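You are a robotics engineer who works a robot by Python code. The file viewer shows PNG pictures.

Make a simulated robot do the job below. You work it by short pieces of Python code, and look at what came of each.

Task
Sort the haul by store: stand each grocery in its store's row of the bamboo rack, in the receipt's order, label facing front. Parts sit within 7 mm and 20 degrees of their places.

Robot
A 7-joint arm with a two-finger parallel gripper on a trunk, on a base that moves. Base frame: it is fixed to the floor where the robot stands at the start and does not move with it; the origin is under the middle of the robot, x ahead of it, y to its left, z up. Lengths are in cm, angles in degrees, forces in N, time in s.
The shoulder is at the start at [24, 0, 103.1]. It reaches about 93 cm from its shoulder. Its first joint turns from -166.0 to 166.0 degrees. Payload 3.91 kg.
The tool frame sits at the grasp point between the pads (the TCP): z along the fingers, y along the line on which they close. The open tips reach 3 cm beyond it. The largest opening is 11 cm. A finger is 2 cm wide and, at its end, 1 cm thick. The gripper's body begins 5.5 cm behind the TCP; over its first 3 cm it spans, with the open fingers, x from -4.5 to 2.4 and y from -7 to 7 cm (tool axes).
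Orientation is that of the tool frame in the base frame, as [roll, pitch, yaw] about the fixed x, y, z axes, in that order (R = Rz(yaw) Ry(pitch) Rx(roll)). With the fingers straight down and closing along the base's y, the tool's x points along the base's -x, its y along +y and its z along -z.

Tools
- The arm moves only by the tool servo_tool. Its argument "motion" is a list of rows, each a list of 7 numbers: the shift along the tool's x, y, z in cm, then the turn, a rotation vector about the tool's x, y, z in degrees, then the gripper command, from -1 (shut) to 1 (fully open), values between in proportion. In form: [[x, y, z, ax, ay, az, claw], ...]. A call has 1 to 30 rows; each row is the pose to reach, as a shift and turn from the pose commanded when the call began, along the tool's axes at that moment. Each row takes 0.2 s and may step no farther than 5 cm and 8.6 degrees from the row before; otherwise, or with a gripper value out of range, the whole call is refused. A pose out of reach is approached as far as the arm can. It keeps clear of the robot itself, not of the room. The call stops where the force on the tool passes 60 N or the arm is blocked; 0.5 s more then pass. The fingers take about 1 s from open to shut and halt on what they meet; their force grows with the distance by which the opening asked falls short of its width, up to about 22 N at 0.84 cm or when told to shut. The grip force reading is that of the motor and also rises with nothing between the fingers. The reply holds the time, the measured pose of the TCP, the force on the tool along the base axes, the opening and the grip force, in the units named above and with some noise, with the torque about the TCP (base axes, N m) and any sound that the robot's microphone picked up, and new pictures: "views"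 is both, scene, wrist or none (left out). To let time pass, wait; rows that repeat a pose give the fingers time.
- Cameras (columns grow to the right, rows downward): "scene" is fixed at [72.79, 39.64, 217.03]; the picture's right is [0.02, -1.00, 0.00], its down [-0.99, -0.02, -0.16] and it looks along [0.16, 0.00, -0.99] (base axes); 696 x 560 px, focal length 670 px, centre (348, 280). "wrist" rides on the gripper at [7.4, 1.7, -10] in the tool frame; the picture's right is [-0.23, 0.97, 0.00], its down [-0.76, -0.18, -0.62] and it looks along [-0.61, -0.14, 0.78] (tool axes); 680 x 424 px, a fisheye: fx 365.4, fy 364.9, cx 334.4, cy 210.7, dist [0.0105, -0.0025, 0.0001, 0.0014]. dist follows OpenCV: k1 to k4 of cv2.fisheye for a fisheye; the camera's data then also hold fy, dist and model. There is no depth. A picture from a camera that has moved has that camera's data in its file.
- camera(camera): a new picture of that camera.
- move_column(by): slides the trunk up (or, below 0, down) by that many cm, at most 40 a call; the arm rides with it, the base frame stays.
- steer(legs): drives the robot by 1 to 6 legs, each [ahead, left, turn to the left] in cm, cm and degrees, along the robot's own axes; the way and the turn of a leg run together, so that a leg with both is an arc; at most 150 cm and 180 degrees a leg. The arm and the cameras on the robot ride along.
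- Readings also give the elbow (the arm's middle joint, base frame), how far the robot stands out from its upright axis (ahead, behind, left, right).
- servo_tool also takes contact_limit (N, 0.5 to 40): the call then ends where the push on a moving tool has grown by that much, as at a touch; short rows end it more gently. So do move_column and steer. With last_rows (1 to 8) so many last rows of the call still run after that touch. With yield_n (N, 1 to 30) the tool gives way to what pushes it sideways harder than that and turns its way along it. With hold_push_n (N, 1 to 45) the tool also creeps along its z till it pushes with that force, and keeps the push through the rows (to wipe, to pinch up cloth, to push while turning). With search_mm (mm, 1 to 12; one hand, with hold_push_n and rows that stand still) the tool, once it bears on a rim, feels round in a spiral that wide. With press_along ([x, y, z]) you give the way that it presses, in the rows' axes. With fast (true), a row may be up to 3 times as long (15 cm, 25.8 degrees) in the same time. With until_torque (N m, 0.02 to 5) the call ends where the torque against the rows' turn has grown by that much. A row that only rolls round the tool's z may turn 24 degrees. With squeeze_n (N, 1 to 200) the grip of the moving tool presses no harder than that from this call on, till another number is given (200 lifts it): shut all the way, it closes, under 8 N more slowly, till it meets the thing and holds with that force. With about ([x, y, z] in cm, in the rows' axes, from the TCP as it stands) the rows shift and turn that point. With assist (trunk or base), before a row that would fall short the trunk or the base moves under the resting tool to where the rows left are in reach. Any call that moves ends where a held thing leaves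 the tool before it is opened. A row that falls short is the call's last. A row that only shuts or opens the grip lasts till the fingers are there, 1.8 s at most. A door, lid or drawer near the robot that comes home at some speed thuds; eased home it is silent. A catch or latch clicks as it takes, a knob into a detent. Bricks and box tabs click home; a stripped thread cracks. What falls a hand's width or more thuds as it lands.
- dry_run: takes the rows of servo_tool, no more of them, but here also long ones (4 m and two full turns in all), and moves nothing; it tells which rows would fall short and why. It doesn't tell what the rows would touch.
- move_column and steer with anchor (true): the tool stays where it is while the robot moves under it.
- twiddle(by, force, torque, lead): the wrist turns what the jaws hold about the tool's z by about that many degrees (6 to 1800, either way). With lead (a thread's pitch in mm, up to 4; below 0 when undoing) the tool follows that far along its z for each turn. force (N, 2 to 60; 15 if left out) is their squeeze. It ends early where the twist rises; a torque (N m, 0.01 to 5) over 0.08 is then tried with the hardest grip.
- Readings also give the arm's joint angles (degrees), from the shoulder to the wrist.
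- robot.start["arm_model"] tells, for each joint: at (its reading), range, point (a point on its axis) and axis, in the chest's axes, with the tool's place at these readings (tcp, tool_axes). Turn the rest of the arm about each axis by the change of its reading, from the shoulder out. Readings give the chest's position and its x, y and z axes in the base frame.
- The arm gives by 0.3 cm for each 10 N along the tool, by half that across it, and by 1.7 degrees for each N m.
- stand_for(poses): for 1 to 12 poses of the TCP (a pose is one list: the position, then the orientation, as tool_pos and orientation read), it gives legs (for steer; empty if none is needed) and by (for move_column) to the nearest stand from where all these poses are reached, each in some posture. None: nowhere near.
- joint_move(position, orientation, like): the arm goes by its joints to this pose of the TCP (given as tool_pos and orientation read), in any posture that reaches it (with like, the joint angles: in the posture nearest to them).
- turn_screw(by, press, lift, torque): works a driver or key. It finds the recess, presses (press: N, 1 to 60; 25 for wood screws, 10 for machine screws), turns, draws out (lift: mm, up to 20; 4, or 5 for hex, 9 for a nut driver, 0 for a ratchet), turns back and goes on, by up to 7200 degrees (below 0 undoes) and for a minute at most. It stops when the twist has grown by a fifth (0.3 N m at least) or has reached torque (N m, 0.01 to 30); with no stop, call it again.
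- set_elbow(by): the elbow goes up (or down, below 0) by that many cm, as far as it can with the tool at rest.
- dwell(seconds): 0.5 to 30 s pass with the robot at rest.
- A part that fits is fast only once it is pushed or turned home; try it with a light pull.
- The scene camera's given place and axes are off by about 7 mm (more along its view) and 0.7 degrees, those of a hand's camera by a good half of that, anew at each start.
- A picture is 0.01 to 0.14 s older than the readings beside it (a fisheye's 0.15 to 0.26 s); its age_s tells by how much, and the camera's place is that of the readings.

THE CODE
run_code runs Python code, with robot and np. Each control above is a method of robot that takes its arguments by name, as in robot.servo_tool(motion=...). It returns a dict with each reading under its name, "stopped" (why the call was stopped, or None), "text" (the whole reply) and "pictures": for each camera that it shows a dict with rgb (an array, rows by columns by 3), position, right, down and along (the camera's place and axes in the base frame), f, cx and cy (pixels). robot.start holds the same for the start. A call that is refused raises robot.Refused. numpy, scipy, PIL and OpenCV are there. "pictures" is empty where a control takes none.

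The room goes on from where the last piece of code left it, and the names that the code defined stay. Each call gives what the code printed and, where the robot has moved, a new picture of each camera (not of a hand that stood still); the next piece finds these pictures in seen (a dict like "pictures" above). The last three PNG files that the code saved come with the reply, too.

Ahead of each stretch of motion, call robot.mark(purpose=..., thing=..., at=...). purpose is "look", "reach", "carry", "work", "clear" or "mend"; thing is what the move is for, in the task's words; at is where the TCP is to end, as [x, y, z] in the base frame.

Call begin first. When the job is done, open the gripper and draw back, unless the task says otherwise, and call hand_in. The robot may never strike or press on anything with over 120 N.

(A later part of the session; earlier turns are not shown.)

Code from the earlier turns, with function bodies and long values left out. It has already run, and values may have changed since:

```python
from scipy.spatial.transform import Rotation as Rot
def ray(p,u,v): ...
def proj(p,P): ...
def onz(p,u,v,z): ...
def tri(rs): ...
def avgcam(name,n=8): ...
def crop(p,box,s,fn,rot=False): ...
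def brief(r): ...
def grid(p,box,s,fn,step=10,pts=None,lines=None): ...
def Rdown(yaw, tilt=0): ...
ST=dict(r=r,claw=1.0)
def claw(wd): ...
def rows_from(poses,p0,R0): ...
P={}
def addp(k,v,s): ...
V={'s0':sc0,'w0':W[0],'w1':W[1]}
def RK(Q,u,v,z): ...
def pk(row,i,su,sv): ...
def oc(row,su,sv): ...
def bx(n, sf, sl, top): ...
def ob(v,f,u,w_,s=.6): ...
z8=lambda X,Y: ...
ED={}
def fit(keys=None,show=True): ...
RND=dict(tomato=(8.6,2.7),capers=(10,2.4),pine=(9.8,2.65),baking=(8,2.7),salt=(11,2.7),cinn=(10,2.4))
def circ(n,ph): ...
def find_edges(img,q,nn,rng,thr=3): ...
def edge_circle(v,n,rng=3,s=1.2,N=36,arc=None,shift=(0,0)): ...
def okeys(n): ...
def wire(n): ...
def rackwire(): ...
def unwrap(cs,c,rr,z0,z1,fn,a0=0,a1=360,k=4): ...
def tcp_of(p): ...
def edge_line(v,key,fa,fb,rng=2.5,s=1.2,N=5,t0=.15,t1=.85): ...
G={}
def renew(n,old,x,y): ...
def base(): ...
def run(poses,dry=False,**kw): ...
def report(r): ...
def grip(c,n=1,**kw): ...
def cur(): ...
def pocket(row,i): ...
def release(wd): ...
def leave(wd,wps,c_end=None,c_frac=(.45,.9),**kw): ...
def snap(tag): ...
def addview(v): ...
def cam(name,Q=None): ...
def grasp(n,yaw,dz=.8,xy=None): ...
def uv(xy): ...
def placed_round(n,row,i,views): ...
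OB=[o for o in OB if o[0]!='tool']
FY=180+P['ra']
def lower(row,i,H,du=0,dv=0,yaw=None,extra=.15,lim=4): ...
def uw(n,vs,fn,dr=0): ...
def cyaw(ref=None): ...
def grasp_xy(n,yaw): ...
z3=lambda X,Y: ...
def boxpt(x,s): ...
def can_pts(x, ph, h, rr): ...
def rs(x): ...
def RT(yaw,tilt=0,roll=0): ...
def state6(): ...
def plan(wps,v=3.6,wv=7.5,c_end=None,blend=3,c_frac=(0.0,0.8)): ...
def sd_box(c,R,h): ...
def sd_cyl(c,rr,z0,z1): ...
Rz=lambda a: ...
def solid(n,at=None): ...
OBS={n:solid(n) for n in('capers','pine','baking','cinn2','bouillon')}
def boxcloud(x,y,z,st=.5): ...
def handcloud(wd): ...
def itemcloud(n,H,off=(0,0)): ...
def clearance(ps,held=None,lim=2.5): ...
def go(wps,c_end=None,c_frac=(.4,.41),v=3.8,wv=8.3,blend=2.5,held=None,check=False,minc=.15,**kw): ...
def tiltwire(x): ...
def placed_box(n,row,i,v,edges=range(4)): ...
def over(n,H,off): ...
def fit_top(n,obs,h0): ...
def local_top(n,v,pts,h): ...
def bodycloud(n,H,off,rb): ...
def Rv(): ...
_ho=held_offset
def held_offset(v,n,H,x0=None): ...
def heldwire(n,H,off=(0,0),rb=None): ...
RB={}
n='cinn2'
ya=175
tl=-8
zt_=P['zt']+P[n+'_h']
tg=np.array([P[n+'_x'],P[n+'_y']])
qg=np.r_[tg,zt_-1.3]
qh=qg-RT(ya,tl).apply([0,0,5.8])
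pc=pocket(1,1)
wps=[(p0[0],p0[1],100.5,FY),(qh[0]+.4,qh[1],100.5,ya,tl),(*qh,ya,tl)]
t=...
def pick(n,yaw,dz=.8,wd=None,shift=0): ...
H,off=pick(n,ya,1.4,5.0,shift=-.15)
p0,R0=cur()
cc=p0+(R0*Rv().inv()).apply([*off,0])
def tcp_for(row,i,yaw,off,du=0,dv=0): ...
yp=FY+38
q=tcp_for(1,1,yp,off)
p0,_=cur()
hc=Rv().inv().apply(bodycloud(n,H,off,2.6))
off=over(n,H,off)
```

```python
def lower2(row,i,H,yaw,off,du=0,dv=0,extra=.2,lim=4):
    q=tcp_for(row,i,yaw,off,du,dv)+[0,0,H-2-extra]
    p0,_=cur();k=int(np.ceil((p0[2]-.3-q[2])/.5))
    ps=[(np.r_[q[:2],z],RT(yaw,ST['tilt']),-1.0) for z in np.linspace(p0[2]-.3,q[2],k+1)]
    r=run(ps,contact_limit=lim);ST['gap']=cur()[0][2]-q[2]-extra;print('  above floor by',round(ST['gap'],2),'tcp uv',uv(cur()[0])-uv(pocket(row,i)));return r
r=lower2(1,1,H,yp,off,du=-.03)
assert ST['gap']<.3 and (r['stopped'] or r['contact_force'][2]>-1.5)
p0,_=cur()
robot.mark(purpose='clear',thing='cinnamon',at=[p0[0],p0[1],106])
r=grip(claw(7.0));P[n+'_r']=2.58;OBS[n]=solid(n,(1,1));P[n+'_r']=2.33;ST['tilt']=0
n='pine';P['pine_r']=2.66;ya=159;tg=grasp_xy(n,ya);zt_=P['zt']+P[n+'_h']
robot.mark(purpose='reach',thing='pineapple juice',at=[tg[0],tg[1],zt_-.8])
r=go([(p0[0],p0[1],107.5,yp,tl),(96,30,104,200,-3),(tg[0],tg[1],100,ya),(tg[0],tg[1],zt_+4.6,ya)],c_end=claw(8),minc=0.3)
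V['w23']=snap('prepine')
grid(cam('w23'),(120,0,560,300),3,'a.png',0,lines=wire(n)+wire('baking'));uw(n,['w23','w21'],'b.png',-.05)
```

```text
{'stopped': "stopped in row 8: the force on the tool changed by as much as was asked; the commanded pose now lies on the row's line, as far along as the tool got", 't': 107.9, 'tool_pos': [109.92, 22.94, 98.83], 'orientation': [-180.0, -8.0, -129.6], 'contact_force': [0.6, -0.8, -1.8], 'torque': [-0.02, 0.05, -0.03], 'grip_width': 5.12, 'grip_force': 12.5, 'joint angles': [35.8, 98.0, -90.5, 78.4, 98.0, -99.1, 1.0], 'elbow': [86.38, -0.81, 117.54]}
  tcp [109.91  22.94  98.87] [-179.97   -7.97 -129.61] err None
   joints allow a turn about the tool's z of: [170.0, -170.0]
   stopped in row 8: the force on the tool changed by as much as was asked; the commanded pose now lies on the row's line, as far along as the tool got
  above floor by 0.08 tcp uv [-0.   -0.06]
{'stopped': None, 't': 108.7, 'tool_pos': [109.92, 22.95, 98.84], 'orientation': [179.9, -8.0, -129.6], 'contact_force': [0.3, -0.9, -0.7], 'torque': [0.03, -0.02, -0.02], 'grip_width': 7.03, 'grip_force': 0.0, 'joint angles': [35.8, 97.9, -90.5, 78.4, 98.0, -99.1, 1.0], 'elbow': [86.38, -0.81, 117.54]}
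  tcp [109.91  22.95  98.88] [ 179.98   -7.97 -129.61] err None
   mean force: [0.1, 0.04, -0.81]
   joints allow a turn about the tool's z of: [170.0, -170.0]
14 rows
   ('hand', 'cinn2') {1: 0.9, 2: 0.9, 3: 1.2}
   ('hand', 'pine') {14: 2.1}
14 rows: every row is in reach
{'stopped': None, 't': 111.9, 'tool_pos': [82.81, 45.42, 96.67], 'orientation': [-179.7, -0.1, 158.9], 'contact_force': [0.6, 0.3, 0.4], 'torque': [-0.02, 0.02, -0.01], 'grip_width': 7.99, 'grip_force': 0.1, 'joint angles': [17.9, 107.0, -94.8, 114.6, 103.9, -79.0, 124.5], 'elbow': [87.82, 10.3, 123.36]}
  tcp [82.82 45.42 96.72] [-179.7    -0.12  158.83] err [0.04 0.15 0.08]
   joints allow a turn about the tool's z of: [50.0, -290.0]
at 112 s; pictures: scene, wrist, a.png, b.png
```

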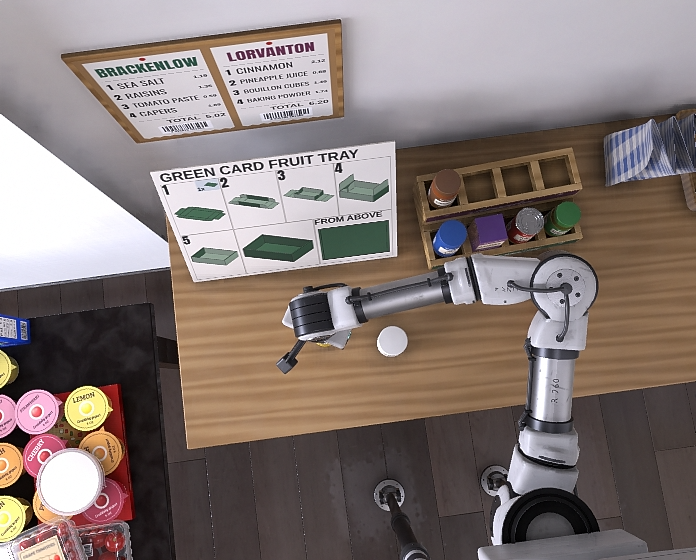

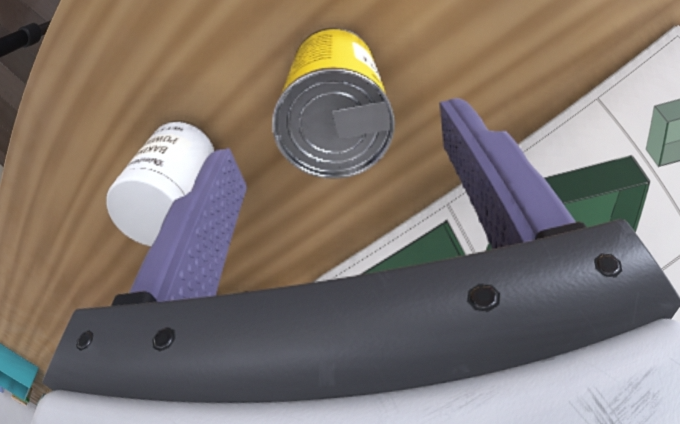

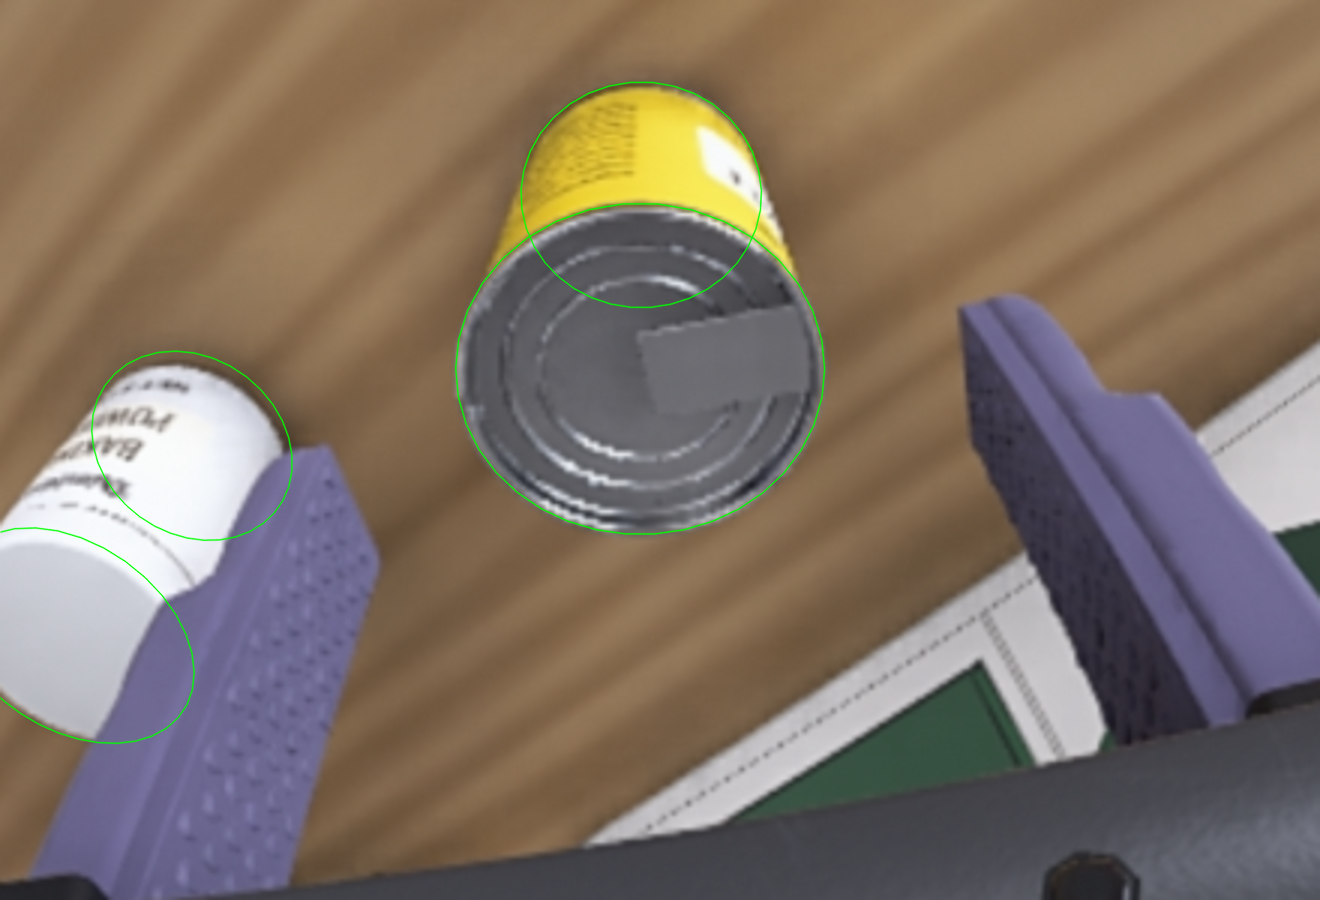

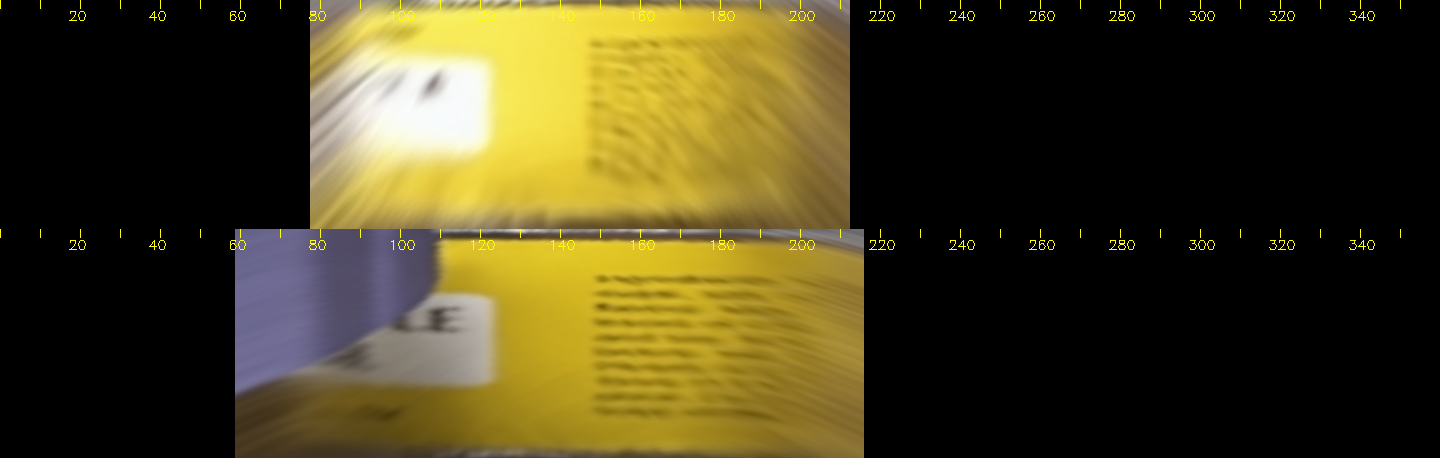

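```python
ya=158;H,off=pick(n,ya,.9)
yp=FY+90;q=tcp_for(1,2,yp,off);f=RK(P,.5*P['pitch'],-2,0);p0,_=cur()
robot.mark(purpose='carry',thing='pineapple juice',at=[q[0],q[1],q[2]-2+H])
r=go([(p0[0]+.3,p0[1]-.3,104,ya+28),(f[0],f[1],107.5,yp-12),(q[0],q[1],106,yp),(q[0],q[1],q[2]+H+1.0,yp)],held=itemcloud(n,H,off),minc=.8,blend=3,squeeze_n=14)
off=over(n,H,off)
```

```text
4 rows
   ('hand', 'pine') {1: 1.5, 2: 1.3, 3: 1.4, 4: 1.4}
4 rows: every row is in reach
{'stopped': None, 't': 113.1, 'tool_pos': [82.86, 45.12, 91.1], 'orientation': [179.7, 0.1, 158.0], 'contact_force': [0.6, -0.3, -1.0], 'torque': [0.01, -0.01, 0.02], 'grip_width': 7.99, 'grip_force': 0.0, 'joint angles': [17.1, 103.3, -100.9, 115.8, 97.3, -74.4, 127.3], 'elbow': [88.62, 10.69, 120.78]}
  tcp [82.84 45.18 91.1 ] [179.68   0.08 157.98] err [ 0.06 -0.09 -0.03]
   joints allow a turn about the tool's z of: [50.0, -300.0]
{'stopped': None, 't': 115.7, 'tool_pos': [82.87, 45.14, 91.11], 'orientation': [179.7, 0.2, 158.0], 'contact_force': [0.4, 0.4, 0.1], 'torque': [0.02, 0.02, 0.04], 'grip_width': 5.14, 'grip_force': 5.9, 'joint angles': [17.0, 103.3, -100.9, 115.7, 97.3, -74.4, 127.3], 'elbow': [88.62, 10.69, 120.78]}
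  tcp [82.85 45.2  91.11] [179.69   0.13 157.98] err [ 0.07 -0.07 -0.03]
   mean force: [0.02, -0.07, 0.07]
   joints allow a turn about the tool's z of: [50.0, -300.0]
rms 0.82 held_x=-0.05(0.08) held_y=-0.02(0.03) held_h=-83.30(0.11) held_r=2.56(0.03)
19 rows
   ('held', 'table') {1: 0.4, 2: 2.2}
   ('held', 'cinn2') {17: 2.4, 18: 2.3, 19: 2.3}
   ('held', 'rackB') {18: 2.5, 19: 1.0}
19 rows: every row is in reach
{'stopped': None, 't': 120.1, 'tool_pos': [111.74, 15.26, 101.37], 'orientation': [-179.9, 0.2, -78.0], 'contact_force': [-0.5, 0.7, -2.0], 'torque': [-0.02, 0.02, -0.01], 'grip_width': 5.13, 'grip_force': 12.5, 'joint angles': [46.9, 97.7, -85.5, 81.2, 97.0, -95.5, -58.2], 'elbow': [83.54, -6.94, 118.11]}
  tcp [111.73  15.27 101.51] [-179.89    0.15  -78.04] err [ 0.17 -0.2  -0.18]
   joints allow a turn about the tool's z of: [240.0, -110.0]
rms 0.83 held_x=-0.11(0.07) held_y=0.16(0.03) held_h=-83.32(0.10) held_r=2.60(0.03)
at 120 s; pictures: scene, wrist, a.png
```

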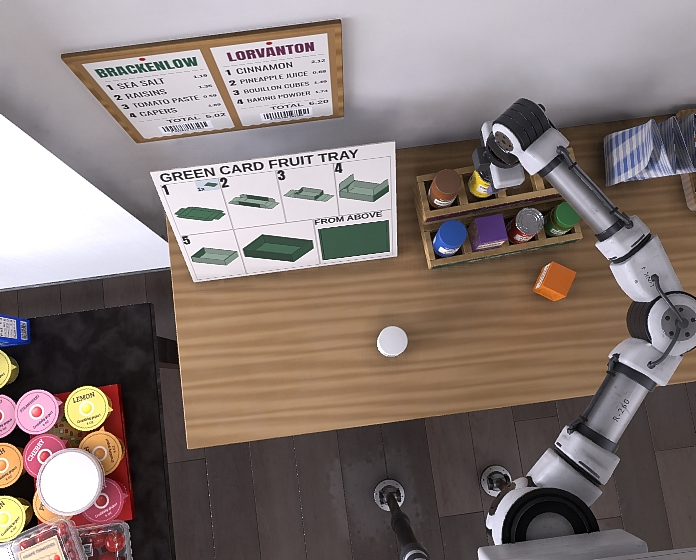

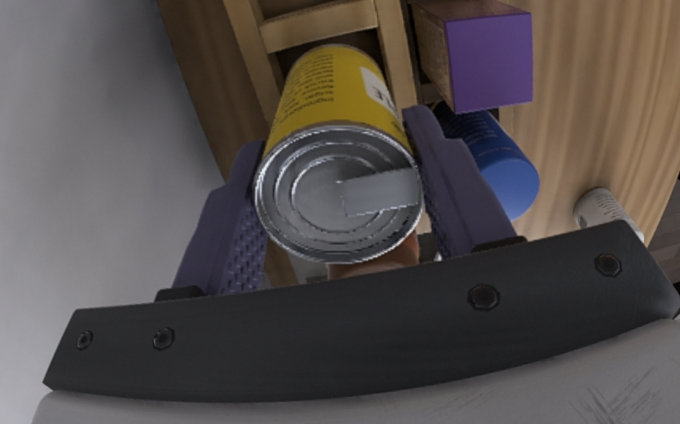

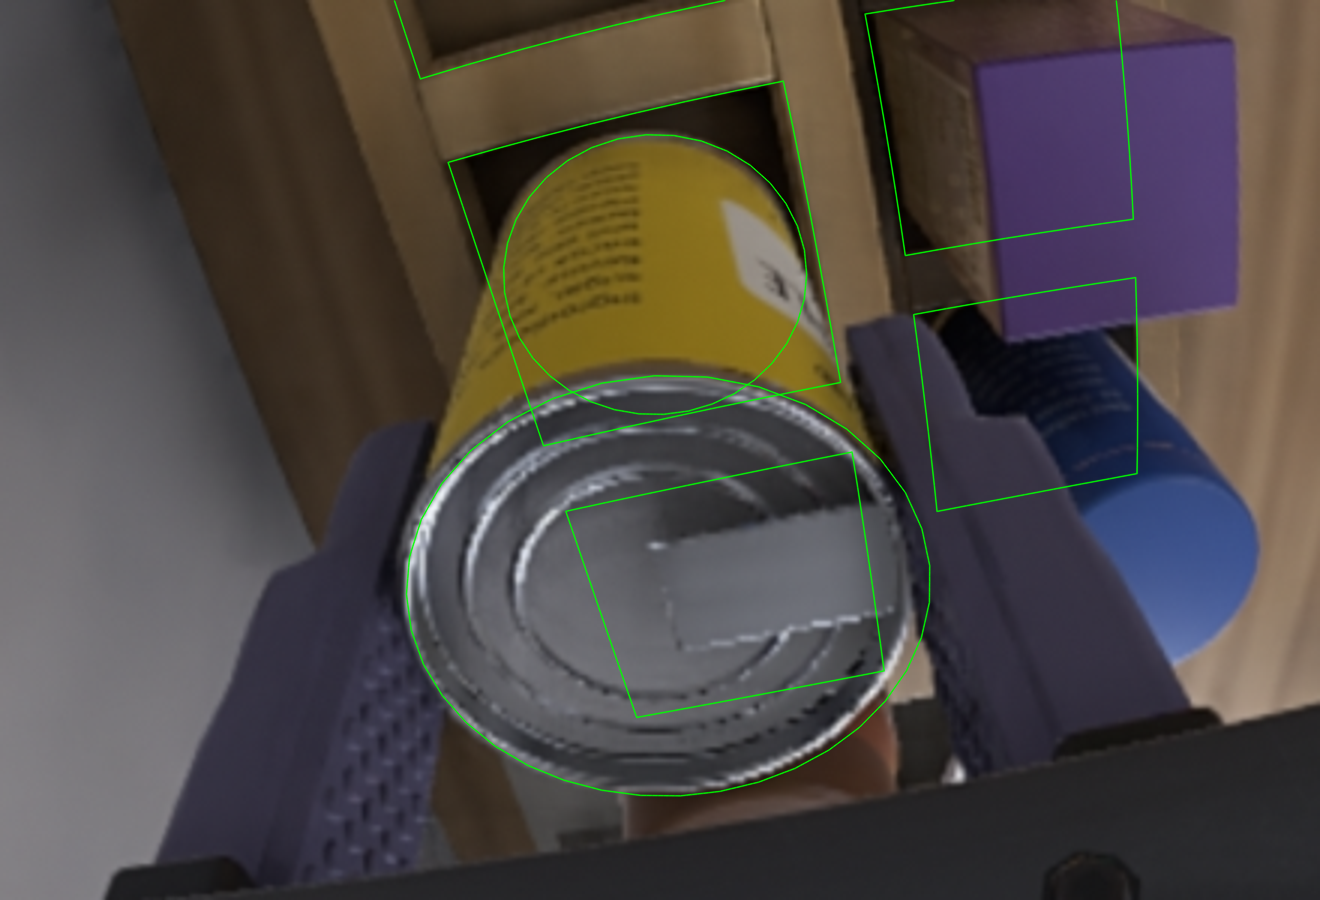

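```python
r=lower2(1,2,H,yp,(-.1,.03),dv=.08)
assert ST['gap']<.3 and (r['stopped'] or r['contact_force'][2]>-1.5)
p0,_=cur()
robot.mark(purpose='clear',thing='pineapple juice',at=[p0[0],p0[1],106])
r=grip(claw(6.6));OBS[n]=solid(n,(1,2))
n='bouillon';ya=P['bouillon_a']+90;tg=grasp_xy(n,ya);zt_=P['zt']+P[n+'_h']
robot.mark(purpose='reach',thing='bouillon cubes',at=[tg[0],tg[1],zt_-.6])
r=go([(p0[0],p0[1],107.5,yp),(tg[0],tg[1],101,ya+15),(tg[0],tg[1],zt_+4.6,ya)],c_end=claw(8),minc=0.3)
V['w24']=snap('prebou')
grid(cam('w24'),(120,0,560,300),3,'a.png',0,lines=wire(n))
```

```text
{'stopped': "stopped in row 7: the force on the tool changed by as much as was asked; the commanded pose now lies on the row's line, as far along as the tool got", 't': 122.3, 'tool_pos': [111.61, 15.47, 98.69], 'orientation': [-180.0, -0.2, -77.8], 'contact_force': [0.5, -0.8, -1.8], 'torque': [0.03, 0.03, -0.03], 'grip_width': 5.13, 'grip_force': 13.0, 'joint angles': [46.8, 95.2, -86.8, 82.2, 94.6, -94.0, -57.8], 'elbow': [83.34, -6.86, 116.5]}
  tcp [111.61  15.48  98.71] [179.97  -0.19 -77.79] err None
   joints allow a turn about the tool's z of: [230.0, -110.0]
   stopped in row 7: the force on the tool changed by as much as was asked; the commanded pose now lies on the row's line, as far along as the tool got
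  above floor by 0.02 tcp uv [-0.05  0.02]
{'stopped': None, 't': 123.1, 'tool_pos': [111.62, 15.47, 98.69], 'orientation': [-180.0, -0.2, -77.8], 'contact_force': [-0.6, -0.4, 0.1], 'torque': [0.01, 0.01, -0.03], 'grip_width': 6.62, 'grip_force': 0.1, 'joint angles': [46.8, 95.2, -86.8, 82.1, 94.5, -94.0, -57.8], 'elbow': [83.34, -6.86, 116.5]}
  tcp [111.62  15.48  98.71] [179.97  -0.18 -77.79] err None
   mean force: [0.01, -0.37, -0.87]
   joints allow a turn about the tool's z of: [230.0, -110.0]
19 rows
   ('hand', 'pine') {1: 0.6, 2: 0.6, 3: 1.5}
   ('hand', 'bouillon') {19: 2.2}
19 rows: every row is in reach
{'stopped': None, 't': 127.3, 'tool_pos': [94.1, -0.06, 94.13], 'orientation': [180.0, -0.3, 156.0], 'contact_force': [0.2, -0.1, -0.5], 'torque': [-0.01, 0.0, 0.01], 'grip_width': 8.02, 'grip_force': 0.0, 'joint angles': [84.8, 99.1, -92.7, 118.5, 97.0, -83.3, 66.0], 'elbow': [64.75, -21.5, 118.6]}
  tcp [94.18 -0.08 94.18] [179.97  -0.2  155.94] err [ 0.23  0.01 -0.15]
   joints allow a turn about the tool's z of: [100.0, -230.0]
at 127 s; pictures: scene, wrist, a.png
```

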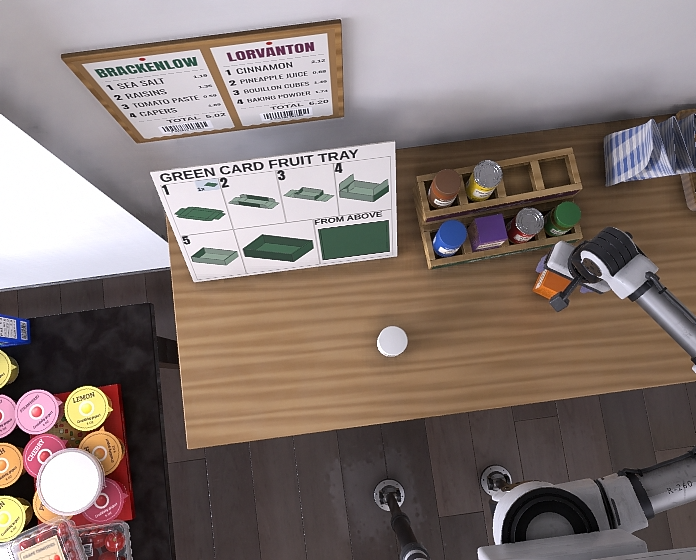

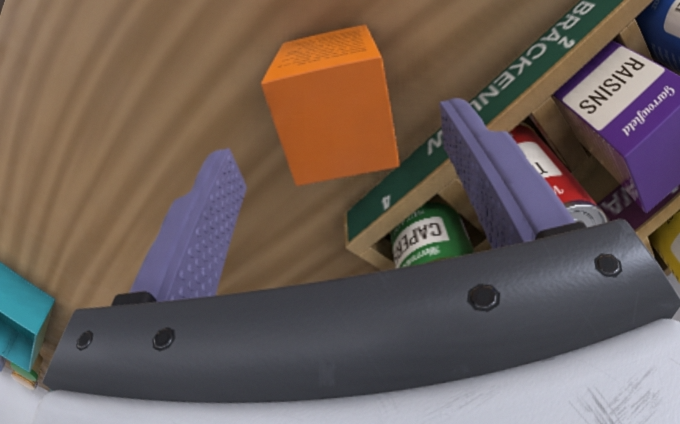

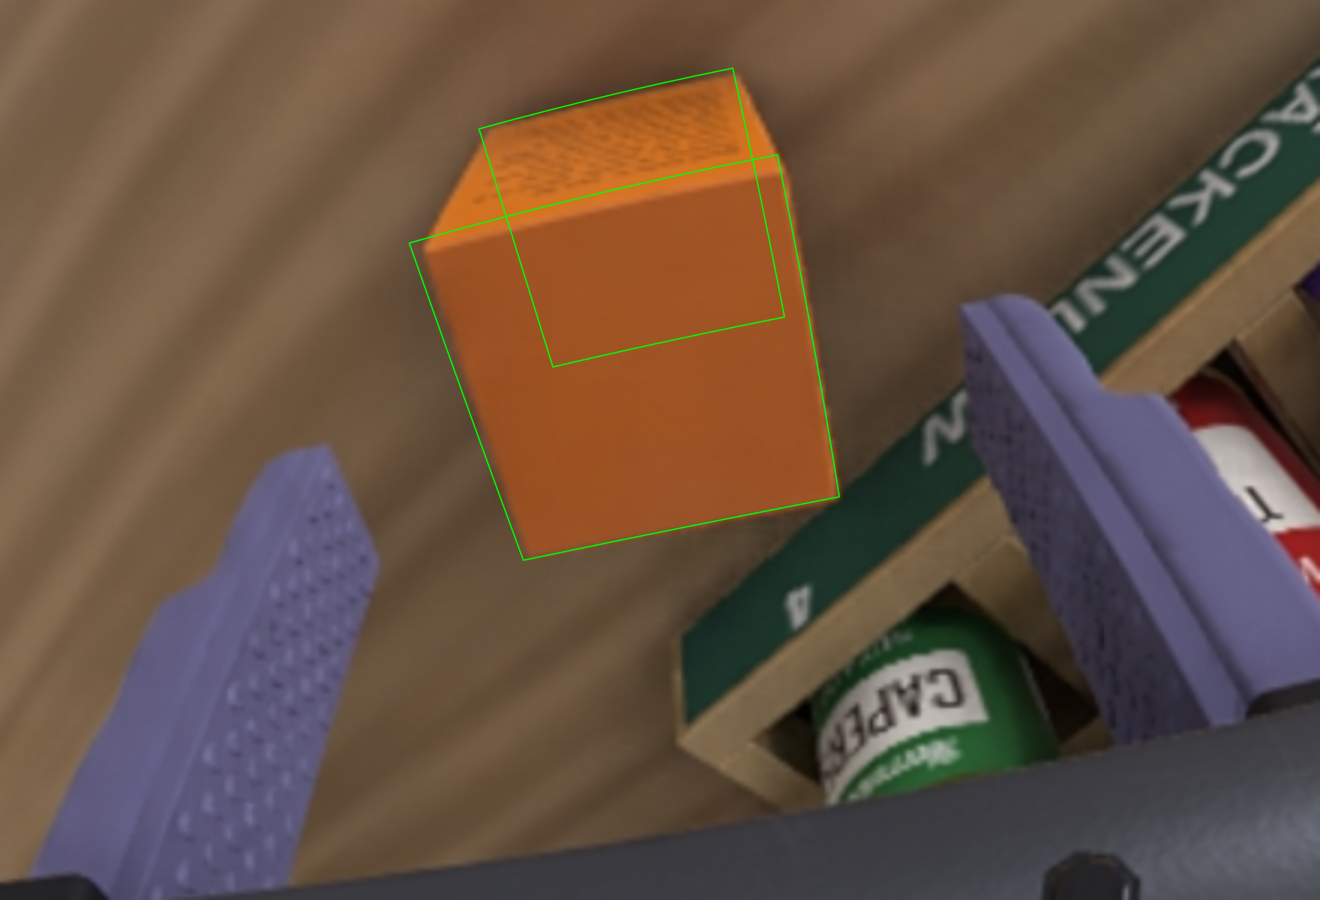

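```python
P['bouillon_a']+=90;P['bouillon_d'],P['bouillon_w'],P['bouillon_h']=5.3,4.9,7.2;P['bouillon_x']+=.13
OB[:]=[o for o in OB if o[0]=='tool'];EDs=dict(ED);ED.clear();OBS[n]=solid(n)
H,off=pick(n,ya,.5)
yp=FY+90;q=tcp_for(1,3,yp,off,dv=.08);f=RK(P,-.5*P['pitch'],-1,0);p0,_=cur()
robot.mark(purpose='carry',thing='bouillon cubes',at=[q[0],q[1],q[2]-2+H])
r=go([(p0[0],p0[1],93,ya+2),(p0[0]+1,p0[1]+.5,104,ya+55),(f[0],f[1],105,yp-10),(q[0],q[1],104,yp),(q[0],q[1],q[2]+H+1.0,yp)],held=itemcloud(n,H,off),minc=.8,blend=3,squeeze_n=12)
off=over(n,H,off)
```

```text
4 rows
   ('hand', 'bouillon') {1: 1.6, 2: 1.5, 3: 1.5, 4: 1.5}
   ('hand', 'tomato') {4: 2.3}
4 rows: every row is in reach
{'stopped': None, 't': 128.5, 'tool_pos': [94.0, -0.03, 89.14], 'orientation': [180.0, -0.2, 156.0], 'contact_force': [-0.5, 1.7, 0.3], 'torque': [0.0, -0.01, 0.02], 'grip_width': 8.02, 'grip_force': 0.1, 'joint angles': [84.1, 95.8, -98.6, 118.6, 91.3, -79.7, 66.7], 'elbow': [65.5, -21.55, 116.18]}
  tcp [94.01 -0.09 89.26] [179.94  -0.25 156.07] err [-0.07  0.    0.1 ]
   joints allow a turn about the tool's z of: [100.0, -230.0]
{'stopped': None, 't': 131.3, 'tool_pos': [93.99, -0.02, 89.15], 'orientation': [179.9, -0.2, 156.0], 'contact_force': [-0.2, 0.4, -0.3], 'torque': [0.02, -0.01, 0.02], 'grip_width': 5.0, 'grip_force': 5.4, 'joint angles': [84.2, 95.8, -98.5, 118.6, 91.3, -79.7, 66.7], 'elbow': [65.5, -21.55, 116.18]}
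  tcp [94.   -0.08 89.27] [179.87  -0.23 156.06] err [-0.08  0.01  0.11]
   mean force: [-0.01, 0.07, 0.09]
   joints allow a turn about the tool's z of: [100.0, -230.0]
rms 0.48 held_x=-0.24(0.05) held_y=0.05(0.02) held_h=-82.89(0.06) held_a=0.49(0.43) held_d=5.28(0.04) held_w=4.95(0.04)
20 rows
   ('held', 'table') {1: 0.3, 2: 2.1}
   ('held', 'pine') {18: 2.3, 19: 2.3, 20: 2.3}
   ('held', 'rackB') {19: 2.5, 20: 1.0}
20 rows: every row is in reach
{'stopped': None, 't': 135.7, 'tool_pos': [113.35, 7.82, 99.74], 'orientation': [-179.8, -0.1, -78.1], 'contact_force': [0.4, 0.5, -1.6], 'torque': [0.01, -0.02, -0.02], 'grip_width': 5.0, 'grip_force': 10.8, 'joint angles': [51.7, 95.2, -85.6, 77.3, 94.0, -95.3, -67.1], 'elbow': [81.82, -9.81, 116.49]}
  tcp [113.3    7.88  99.81] [-179.79   -0.08  -78.11] err [-0.06  0.   -0.04]
   joints allow a turn about the tool's z of: [240.0, -100.0]
rms 0.52 held_x=-0.27(0.05) held_y=0.05(0.02) held_h=-82.89(0.06) held_a=0.31(0.44) held_d=5.28(0.04) held_w=4.95(0.04)
at 136 s; pictures: scene, wrist, a.png
```

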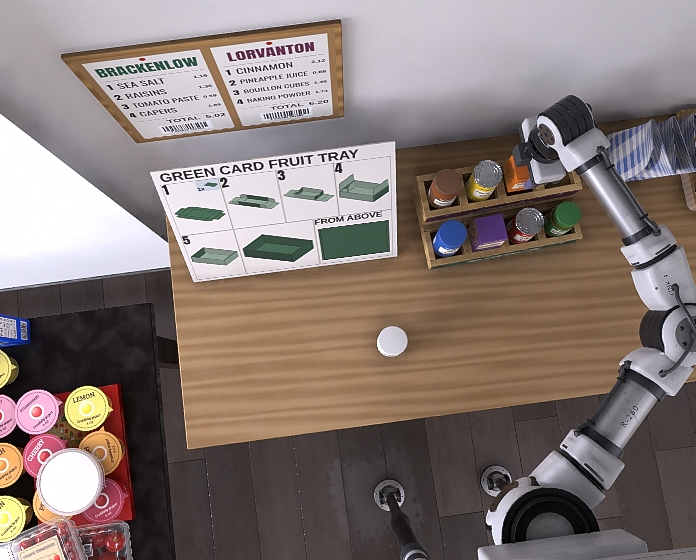

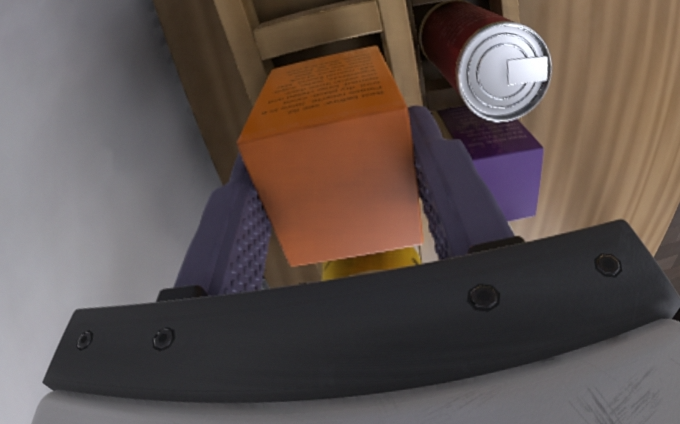

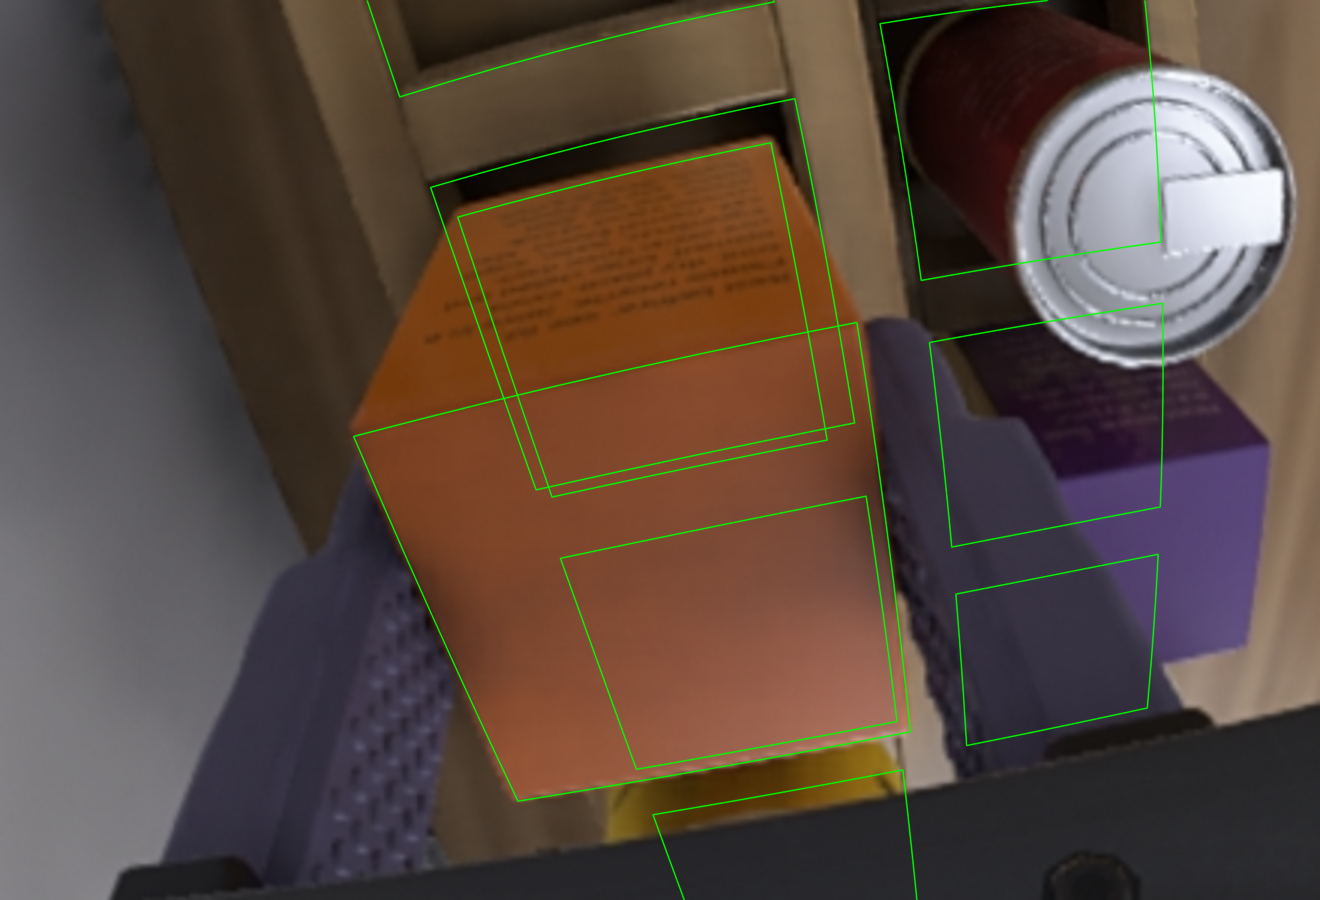

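```python
r=lower2(1,3,H,yp+.2,off,dv=.08)
assert ST['gap']<.3 and (r['stopped'] or r['contact_force'][2]>-1.2)
p0,_=cur()
robot.mark(purpose='clear',thing='bouillon cubes',at=[p0[0],p0[1],105])
r=grip(claw(6.4));OBS[n]=sd_box(pocket(1,3)+[0,0,1.6],Rz(P['ra']),[2.5,2.67,3.6])
n='baking';ED[('s0',n)]=EDs[('s0',n)]
fit_top(n,[('w22',[(537,115),(613,110),(568,159),(600,143),(543,143),(600,72)]),('w23',[(107,204),(113,222),(130,238),(150,246)])],8);ED.clear();OBS[n]=solid(n)
ya=196;tg=grasp_xy(n,ya);zt_=P['zt']+P[n+'_h']
robot.mark(purpose='reach',thing='baking powder',at=[tg[0],tg[1],zt_-.6])
f=RK(P,-.5*P['pitch'],0,0)
r=go([(p0[0],p0[1],105.5,yp),(f[0],f[1]+2,105,yp-15),(tg[0],tg[1],99,ya+3),(tg[0],tg[1],zt_+4.6,ya)],c_end=claw(8.2),minc=0.3)
V['w25']=snap('prebak')
grid(cam('w25'),(120,0,560,300),3,'a.png',0,lines=wire(n));uw(n,['w25','w23','w22'],'b.png',-.08)
```

```text
{'stopped': "stopped in row 7: the force on the tool changed by as much as was asked; the commanded pose now lies on the row's line, as far along as the tool got", 't': 137.9, 'tool_pos': [113.24, 7.78, 96.9], 'orientation': [-179.8, -0.1, -77.5], 'contact_force': [0.5, -0.2, -0.7], 'torque': [-0.02, 0.01, -0.02], 'grip_width': 5.0, 'grip_force': 10.2, 'joint angles': [52.3, 93.6, -87.8, 78.3, 92.8, -92.7, -67.5], 'elbow': [81.13, -9.76, 115.11]}
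  tcp [113.21   7.75  96.93] [-179.79   -0.14  -77.54] err None
   joints allow a turn about the tool's z of: [240.0, -100.0]
   stopped in row 7: the force on the tool changed by as much as was asked; the commanded pose now lies on the row's line, as far along as the tool got
  above floor by 0.08 tcp uv [-0.34 -0.04]
{'stopped': None, 't': 138.7, 'tool_pos': [113.23, 7.77, 96.9], 'orientation': [-179.8, -0.1, -77.5], 'contact_force': [-1.1, -0.2, 0.0], 'torque': [0.02, 0.02, 0.0], 'grip_width': 6.39, 'grip_force': 0.0, 'joint angles': [52.3, 93.5, -87.8, 78.3, 92.8, -92.7, -67.5], 'elbow': [81.13, -9.76, 115.11]}
  tcp [113.21   7.75  96.93] [-179.8    -0.14  -77.55] err None
   mean force: [0.43, -0.02, -0.02]
   joints allow a turn about the tool's z of: [240.0, -100.0]
baking [81.33 31.84  2.73  7.8 ] 1.3443839593937845
16 rows
   ('hand', 'rackB') {1: 2.2}
   ('hand', 'tomato') {1: 2.1}
   ('hand', 'bouillon') {1: 0.7, 2: 0.7, 3: 2.1}
   ('hand', 'baking') {16: 2.1}
16 rows: every row is in reach
{'stopped': None, 't': 142.3, 'tool_pos': [81.15, 32.03, 94.82], 'orientation': [-179.9, -0.4, -164.2], 'contact_force': [-0.2, -0.1, -0.1], 'torque': [0.03, -0.01, 0.0], 'grip_width': 8.18, 'grip_force': 0.1, 'joint angles': [40.8, 106.7, -93.0, 134.3, 100.4, -76.5, 84.8], 'elbow': [84.17, -3.42, 123.25]}
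  tcp [81.09 32.02 94.89] [-179.88   -0.31 -164.2 ] err [-0.15  0.2   0.03]
   joints allow a turn about the tool's z of: [90.0, -250.0]
at 142 s; pictures: scene, wrist, a.png, b.png
```

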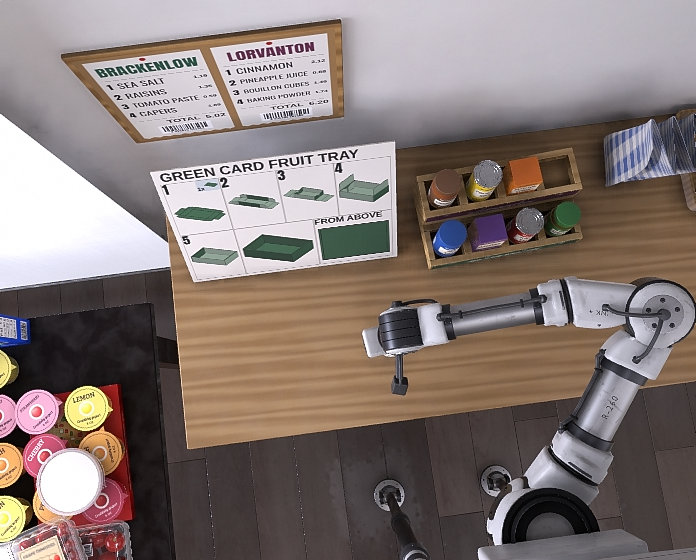

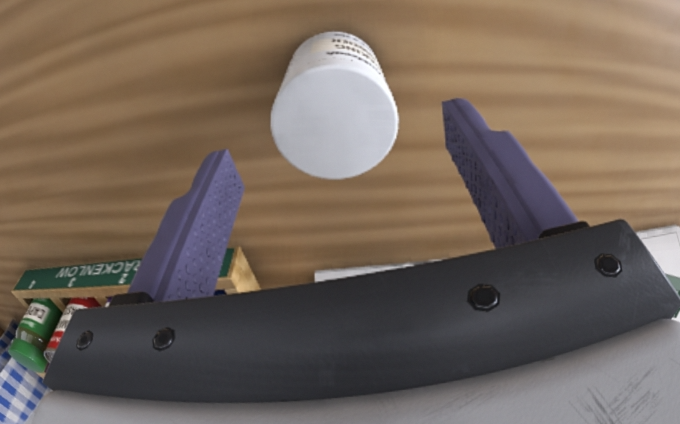

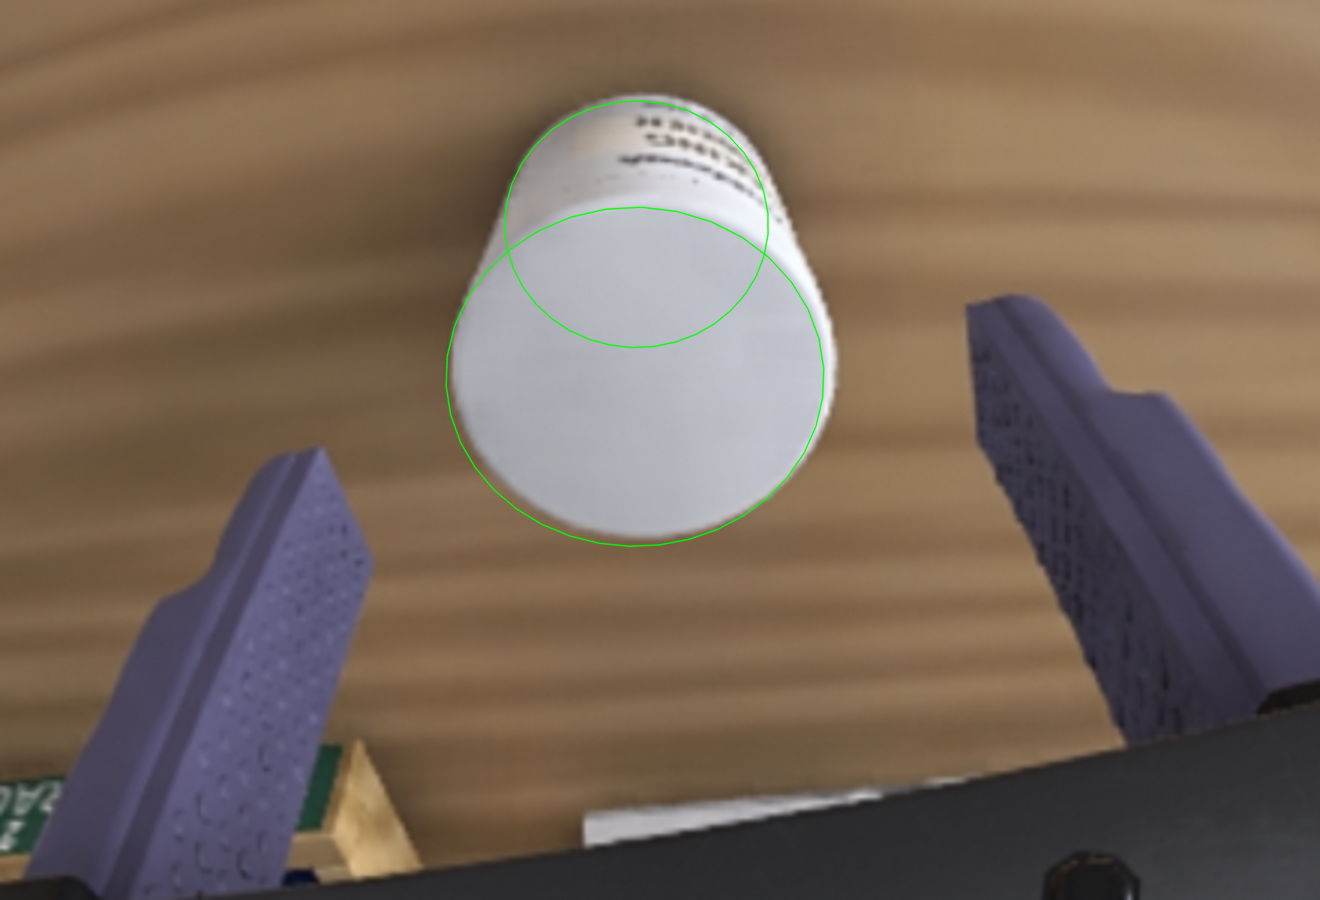

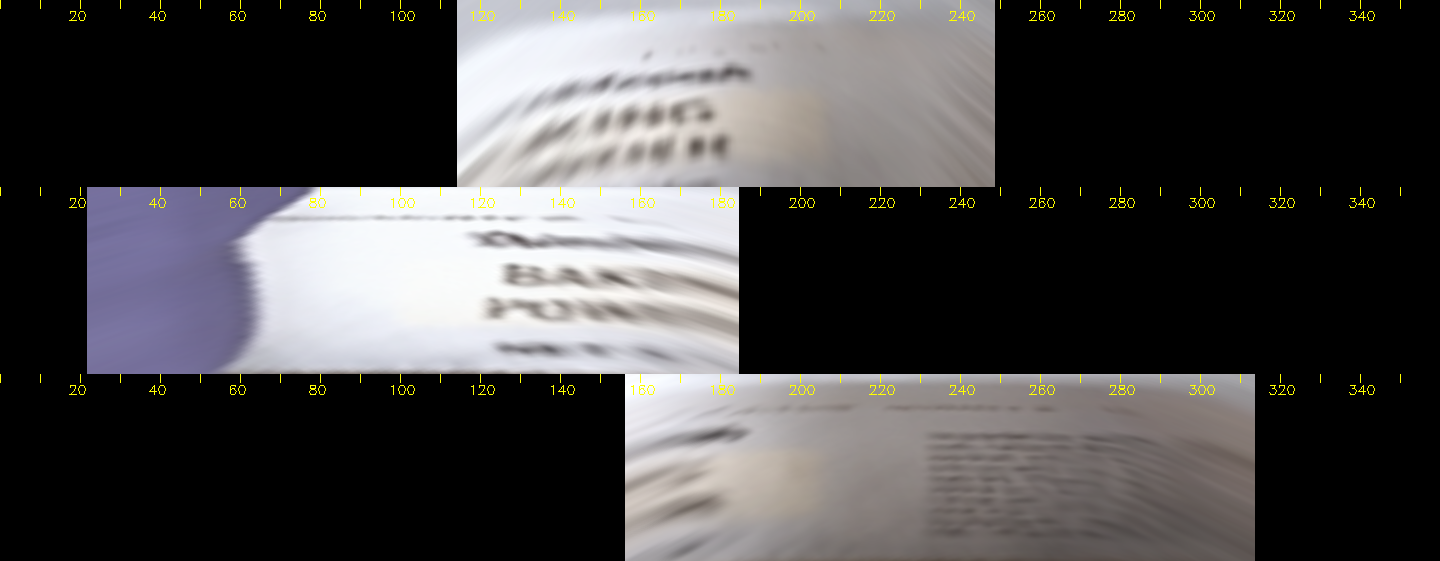

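```python
pts=[z3(*q) for q in[(452,365),(836,360),(640,538),(510,488),(775,487),(640,205)]]
x=local_top(n,'w25',pts,7.8);print(x)
for k,a in zip('xyr',x):P[n+'_'+k]=a
OBS[n]=solid(n)
H,off=pick(n,ya,.6)
yp=FY+44;q=tcp_for(1,4,yp,(off[0],.04));f=RK(P,-1.5*P['pitch'],-3,0);p0,_=cur()
robot.mark(purpose='carry',thing='baking powder',at=[q[0],q[1],q[2]-2+H])
r=go([(p0[0],p0[1],96,ya),(92,13,104.5,ya+22),(f[0],f[1],105,yp-4),(q[0],q[1],104.5,yp),(q[0],q[1],q[2]+H+1.0,yp)],held=itemcloud(n,H,off),minc=.8,blend=3,squeeze_n=13)
off=over(n,H,off)
```

```text
[81.2  31.96  2.7 ]
4 rows
   ('hand', 'baking') {1: 1.5, 2: 1.3, 3: 1.3, 4: 1.4}
4 rows: every row is in reach
{'stopped': None, 't': 143.5, 'tool_pos': [81.19, 31.75, 89.64], 'orientation': [-179.9, -0.3, -164.1], 'contact_force': [0.1, 0.9, 0.6], 'torque': [0.0, 0.0, 0.01], 'grip_width': 8.18, 'grip_force': 0.0, 'joint angles': [39.0, 103.6, -100.9, 134.3, 92.7, -72.9, 86.4], 'elbow': [85.27, -2.32, 120.8]}
  tcp [81.21 31.79 89.73] [-179.91   -0.29 -164.11] err [ 0.08 -0.15  0.07]
   joints allow a turn about the tool's z of: [90.0, -250.0]
{'stopped': None, 't': 145.9, 'tool_pos': [81.17, 31.74, 89.65], 'orientation': [-179.9, -0.3, -164.1], 'contact_force': [0.0, -0.5, 0.6], 'torque': [0.0, 0.01, 0.0], 'grip_width': 5.55, 'grip_force': 6.5, 'joint angles': [39.1, 103.6, -100.9, 134.3, 92.7, -72.9, 86.4], 'elbow': [85.27, -2.32, 120.8]}
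  tcp [81.19 31.78 89.74] [-179.91   -0.28 -164.1 ] err [ 0.06 -0.16  0.07]
   mean force: [0.06, 0.07, -0.26]
   joints allow a turn about the tool's z of: [90.0, -250.0]
rms 1.09 held_x=-0.09(0.06) held_y=-0.05(0.03) held_h=-83.00(0.09) held_r=2.71(0.03)
18 rows
   ('held', 'table') {1: 0.4, 2: 2.2}
   ('held', 'bouillon') {16: 2.3, 17: 2.3, 18: 2.3}
   ('hand', 'bouillon') {17: 2.0, 18: 1.2}
   ('held', 'rackB') {18: 1.0}
18 rows: every row is in reach
{'stopped': None, 't': 149.9, 'tool_pos': [114.91, 0.77, 100.36], 'orientation': [180.0, 0.1, -123.9], 'contact_force': [0.5, -0.2, -1.1], 'torque': [0.02, -0.01, -0.02], 'grip_width': 5.53, 'grip_force': 13.1, 'joint angles': [54.1, 97.4, -88.1, 69.0, 96.3, -94.3, -32.0], 'elbow': [80.59, -10.8, 117.71]}
  tcp [114.9    0.82 100.4 ] [ 179.97    0.09 -123.94] err [0.13 0.27 0.08]
   joints allow a turn about the tool's z of: [210.0, -140.0]
rms 0.94 held_x=-0.12(0.06) held_y=-0.02(0.03) held_h=-82.99(0.09) held_r=2.71(0.03)
at 150 s; pictures: scene, wrist, a.png
```

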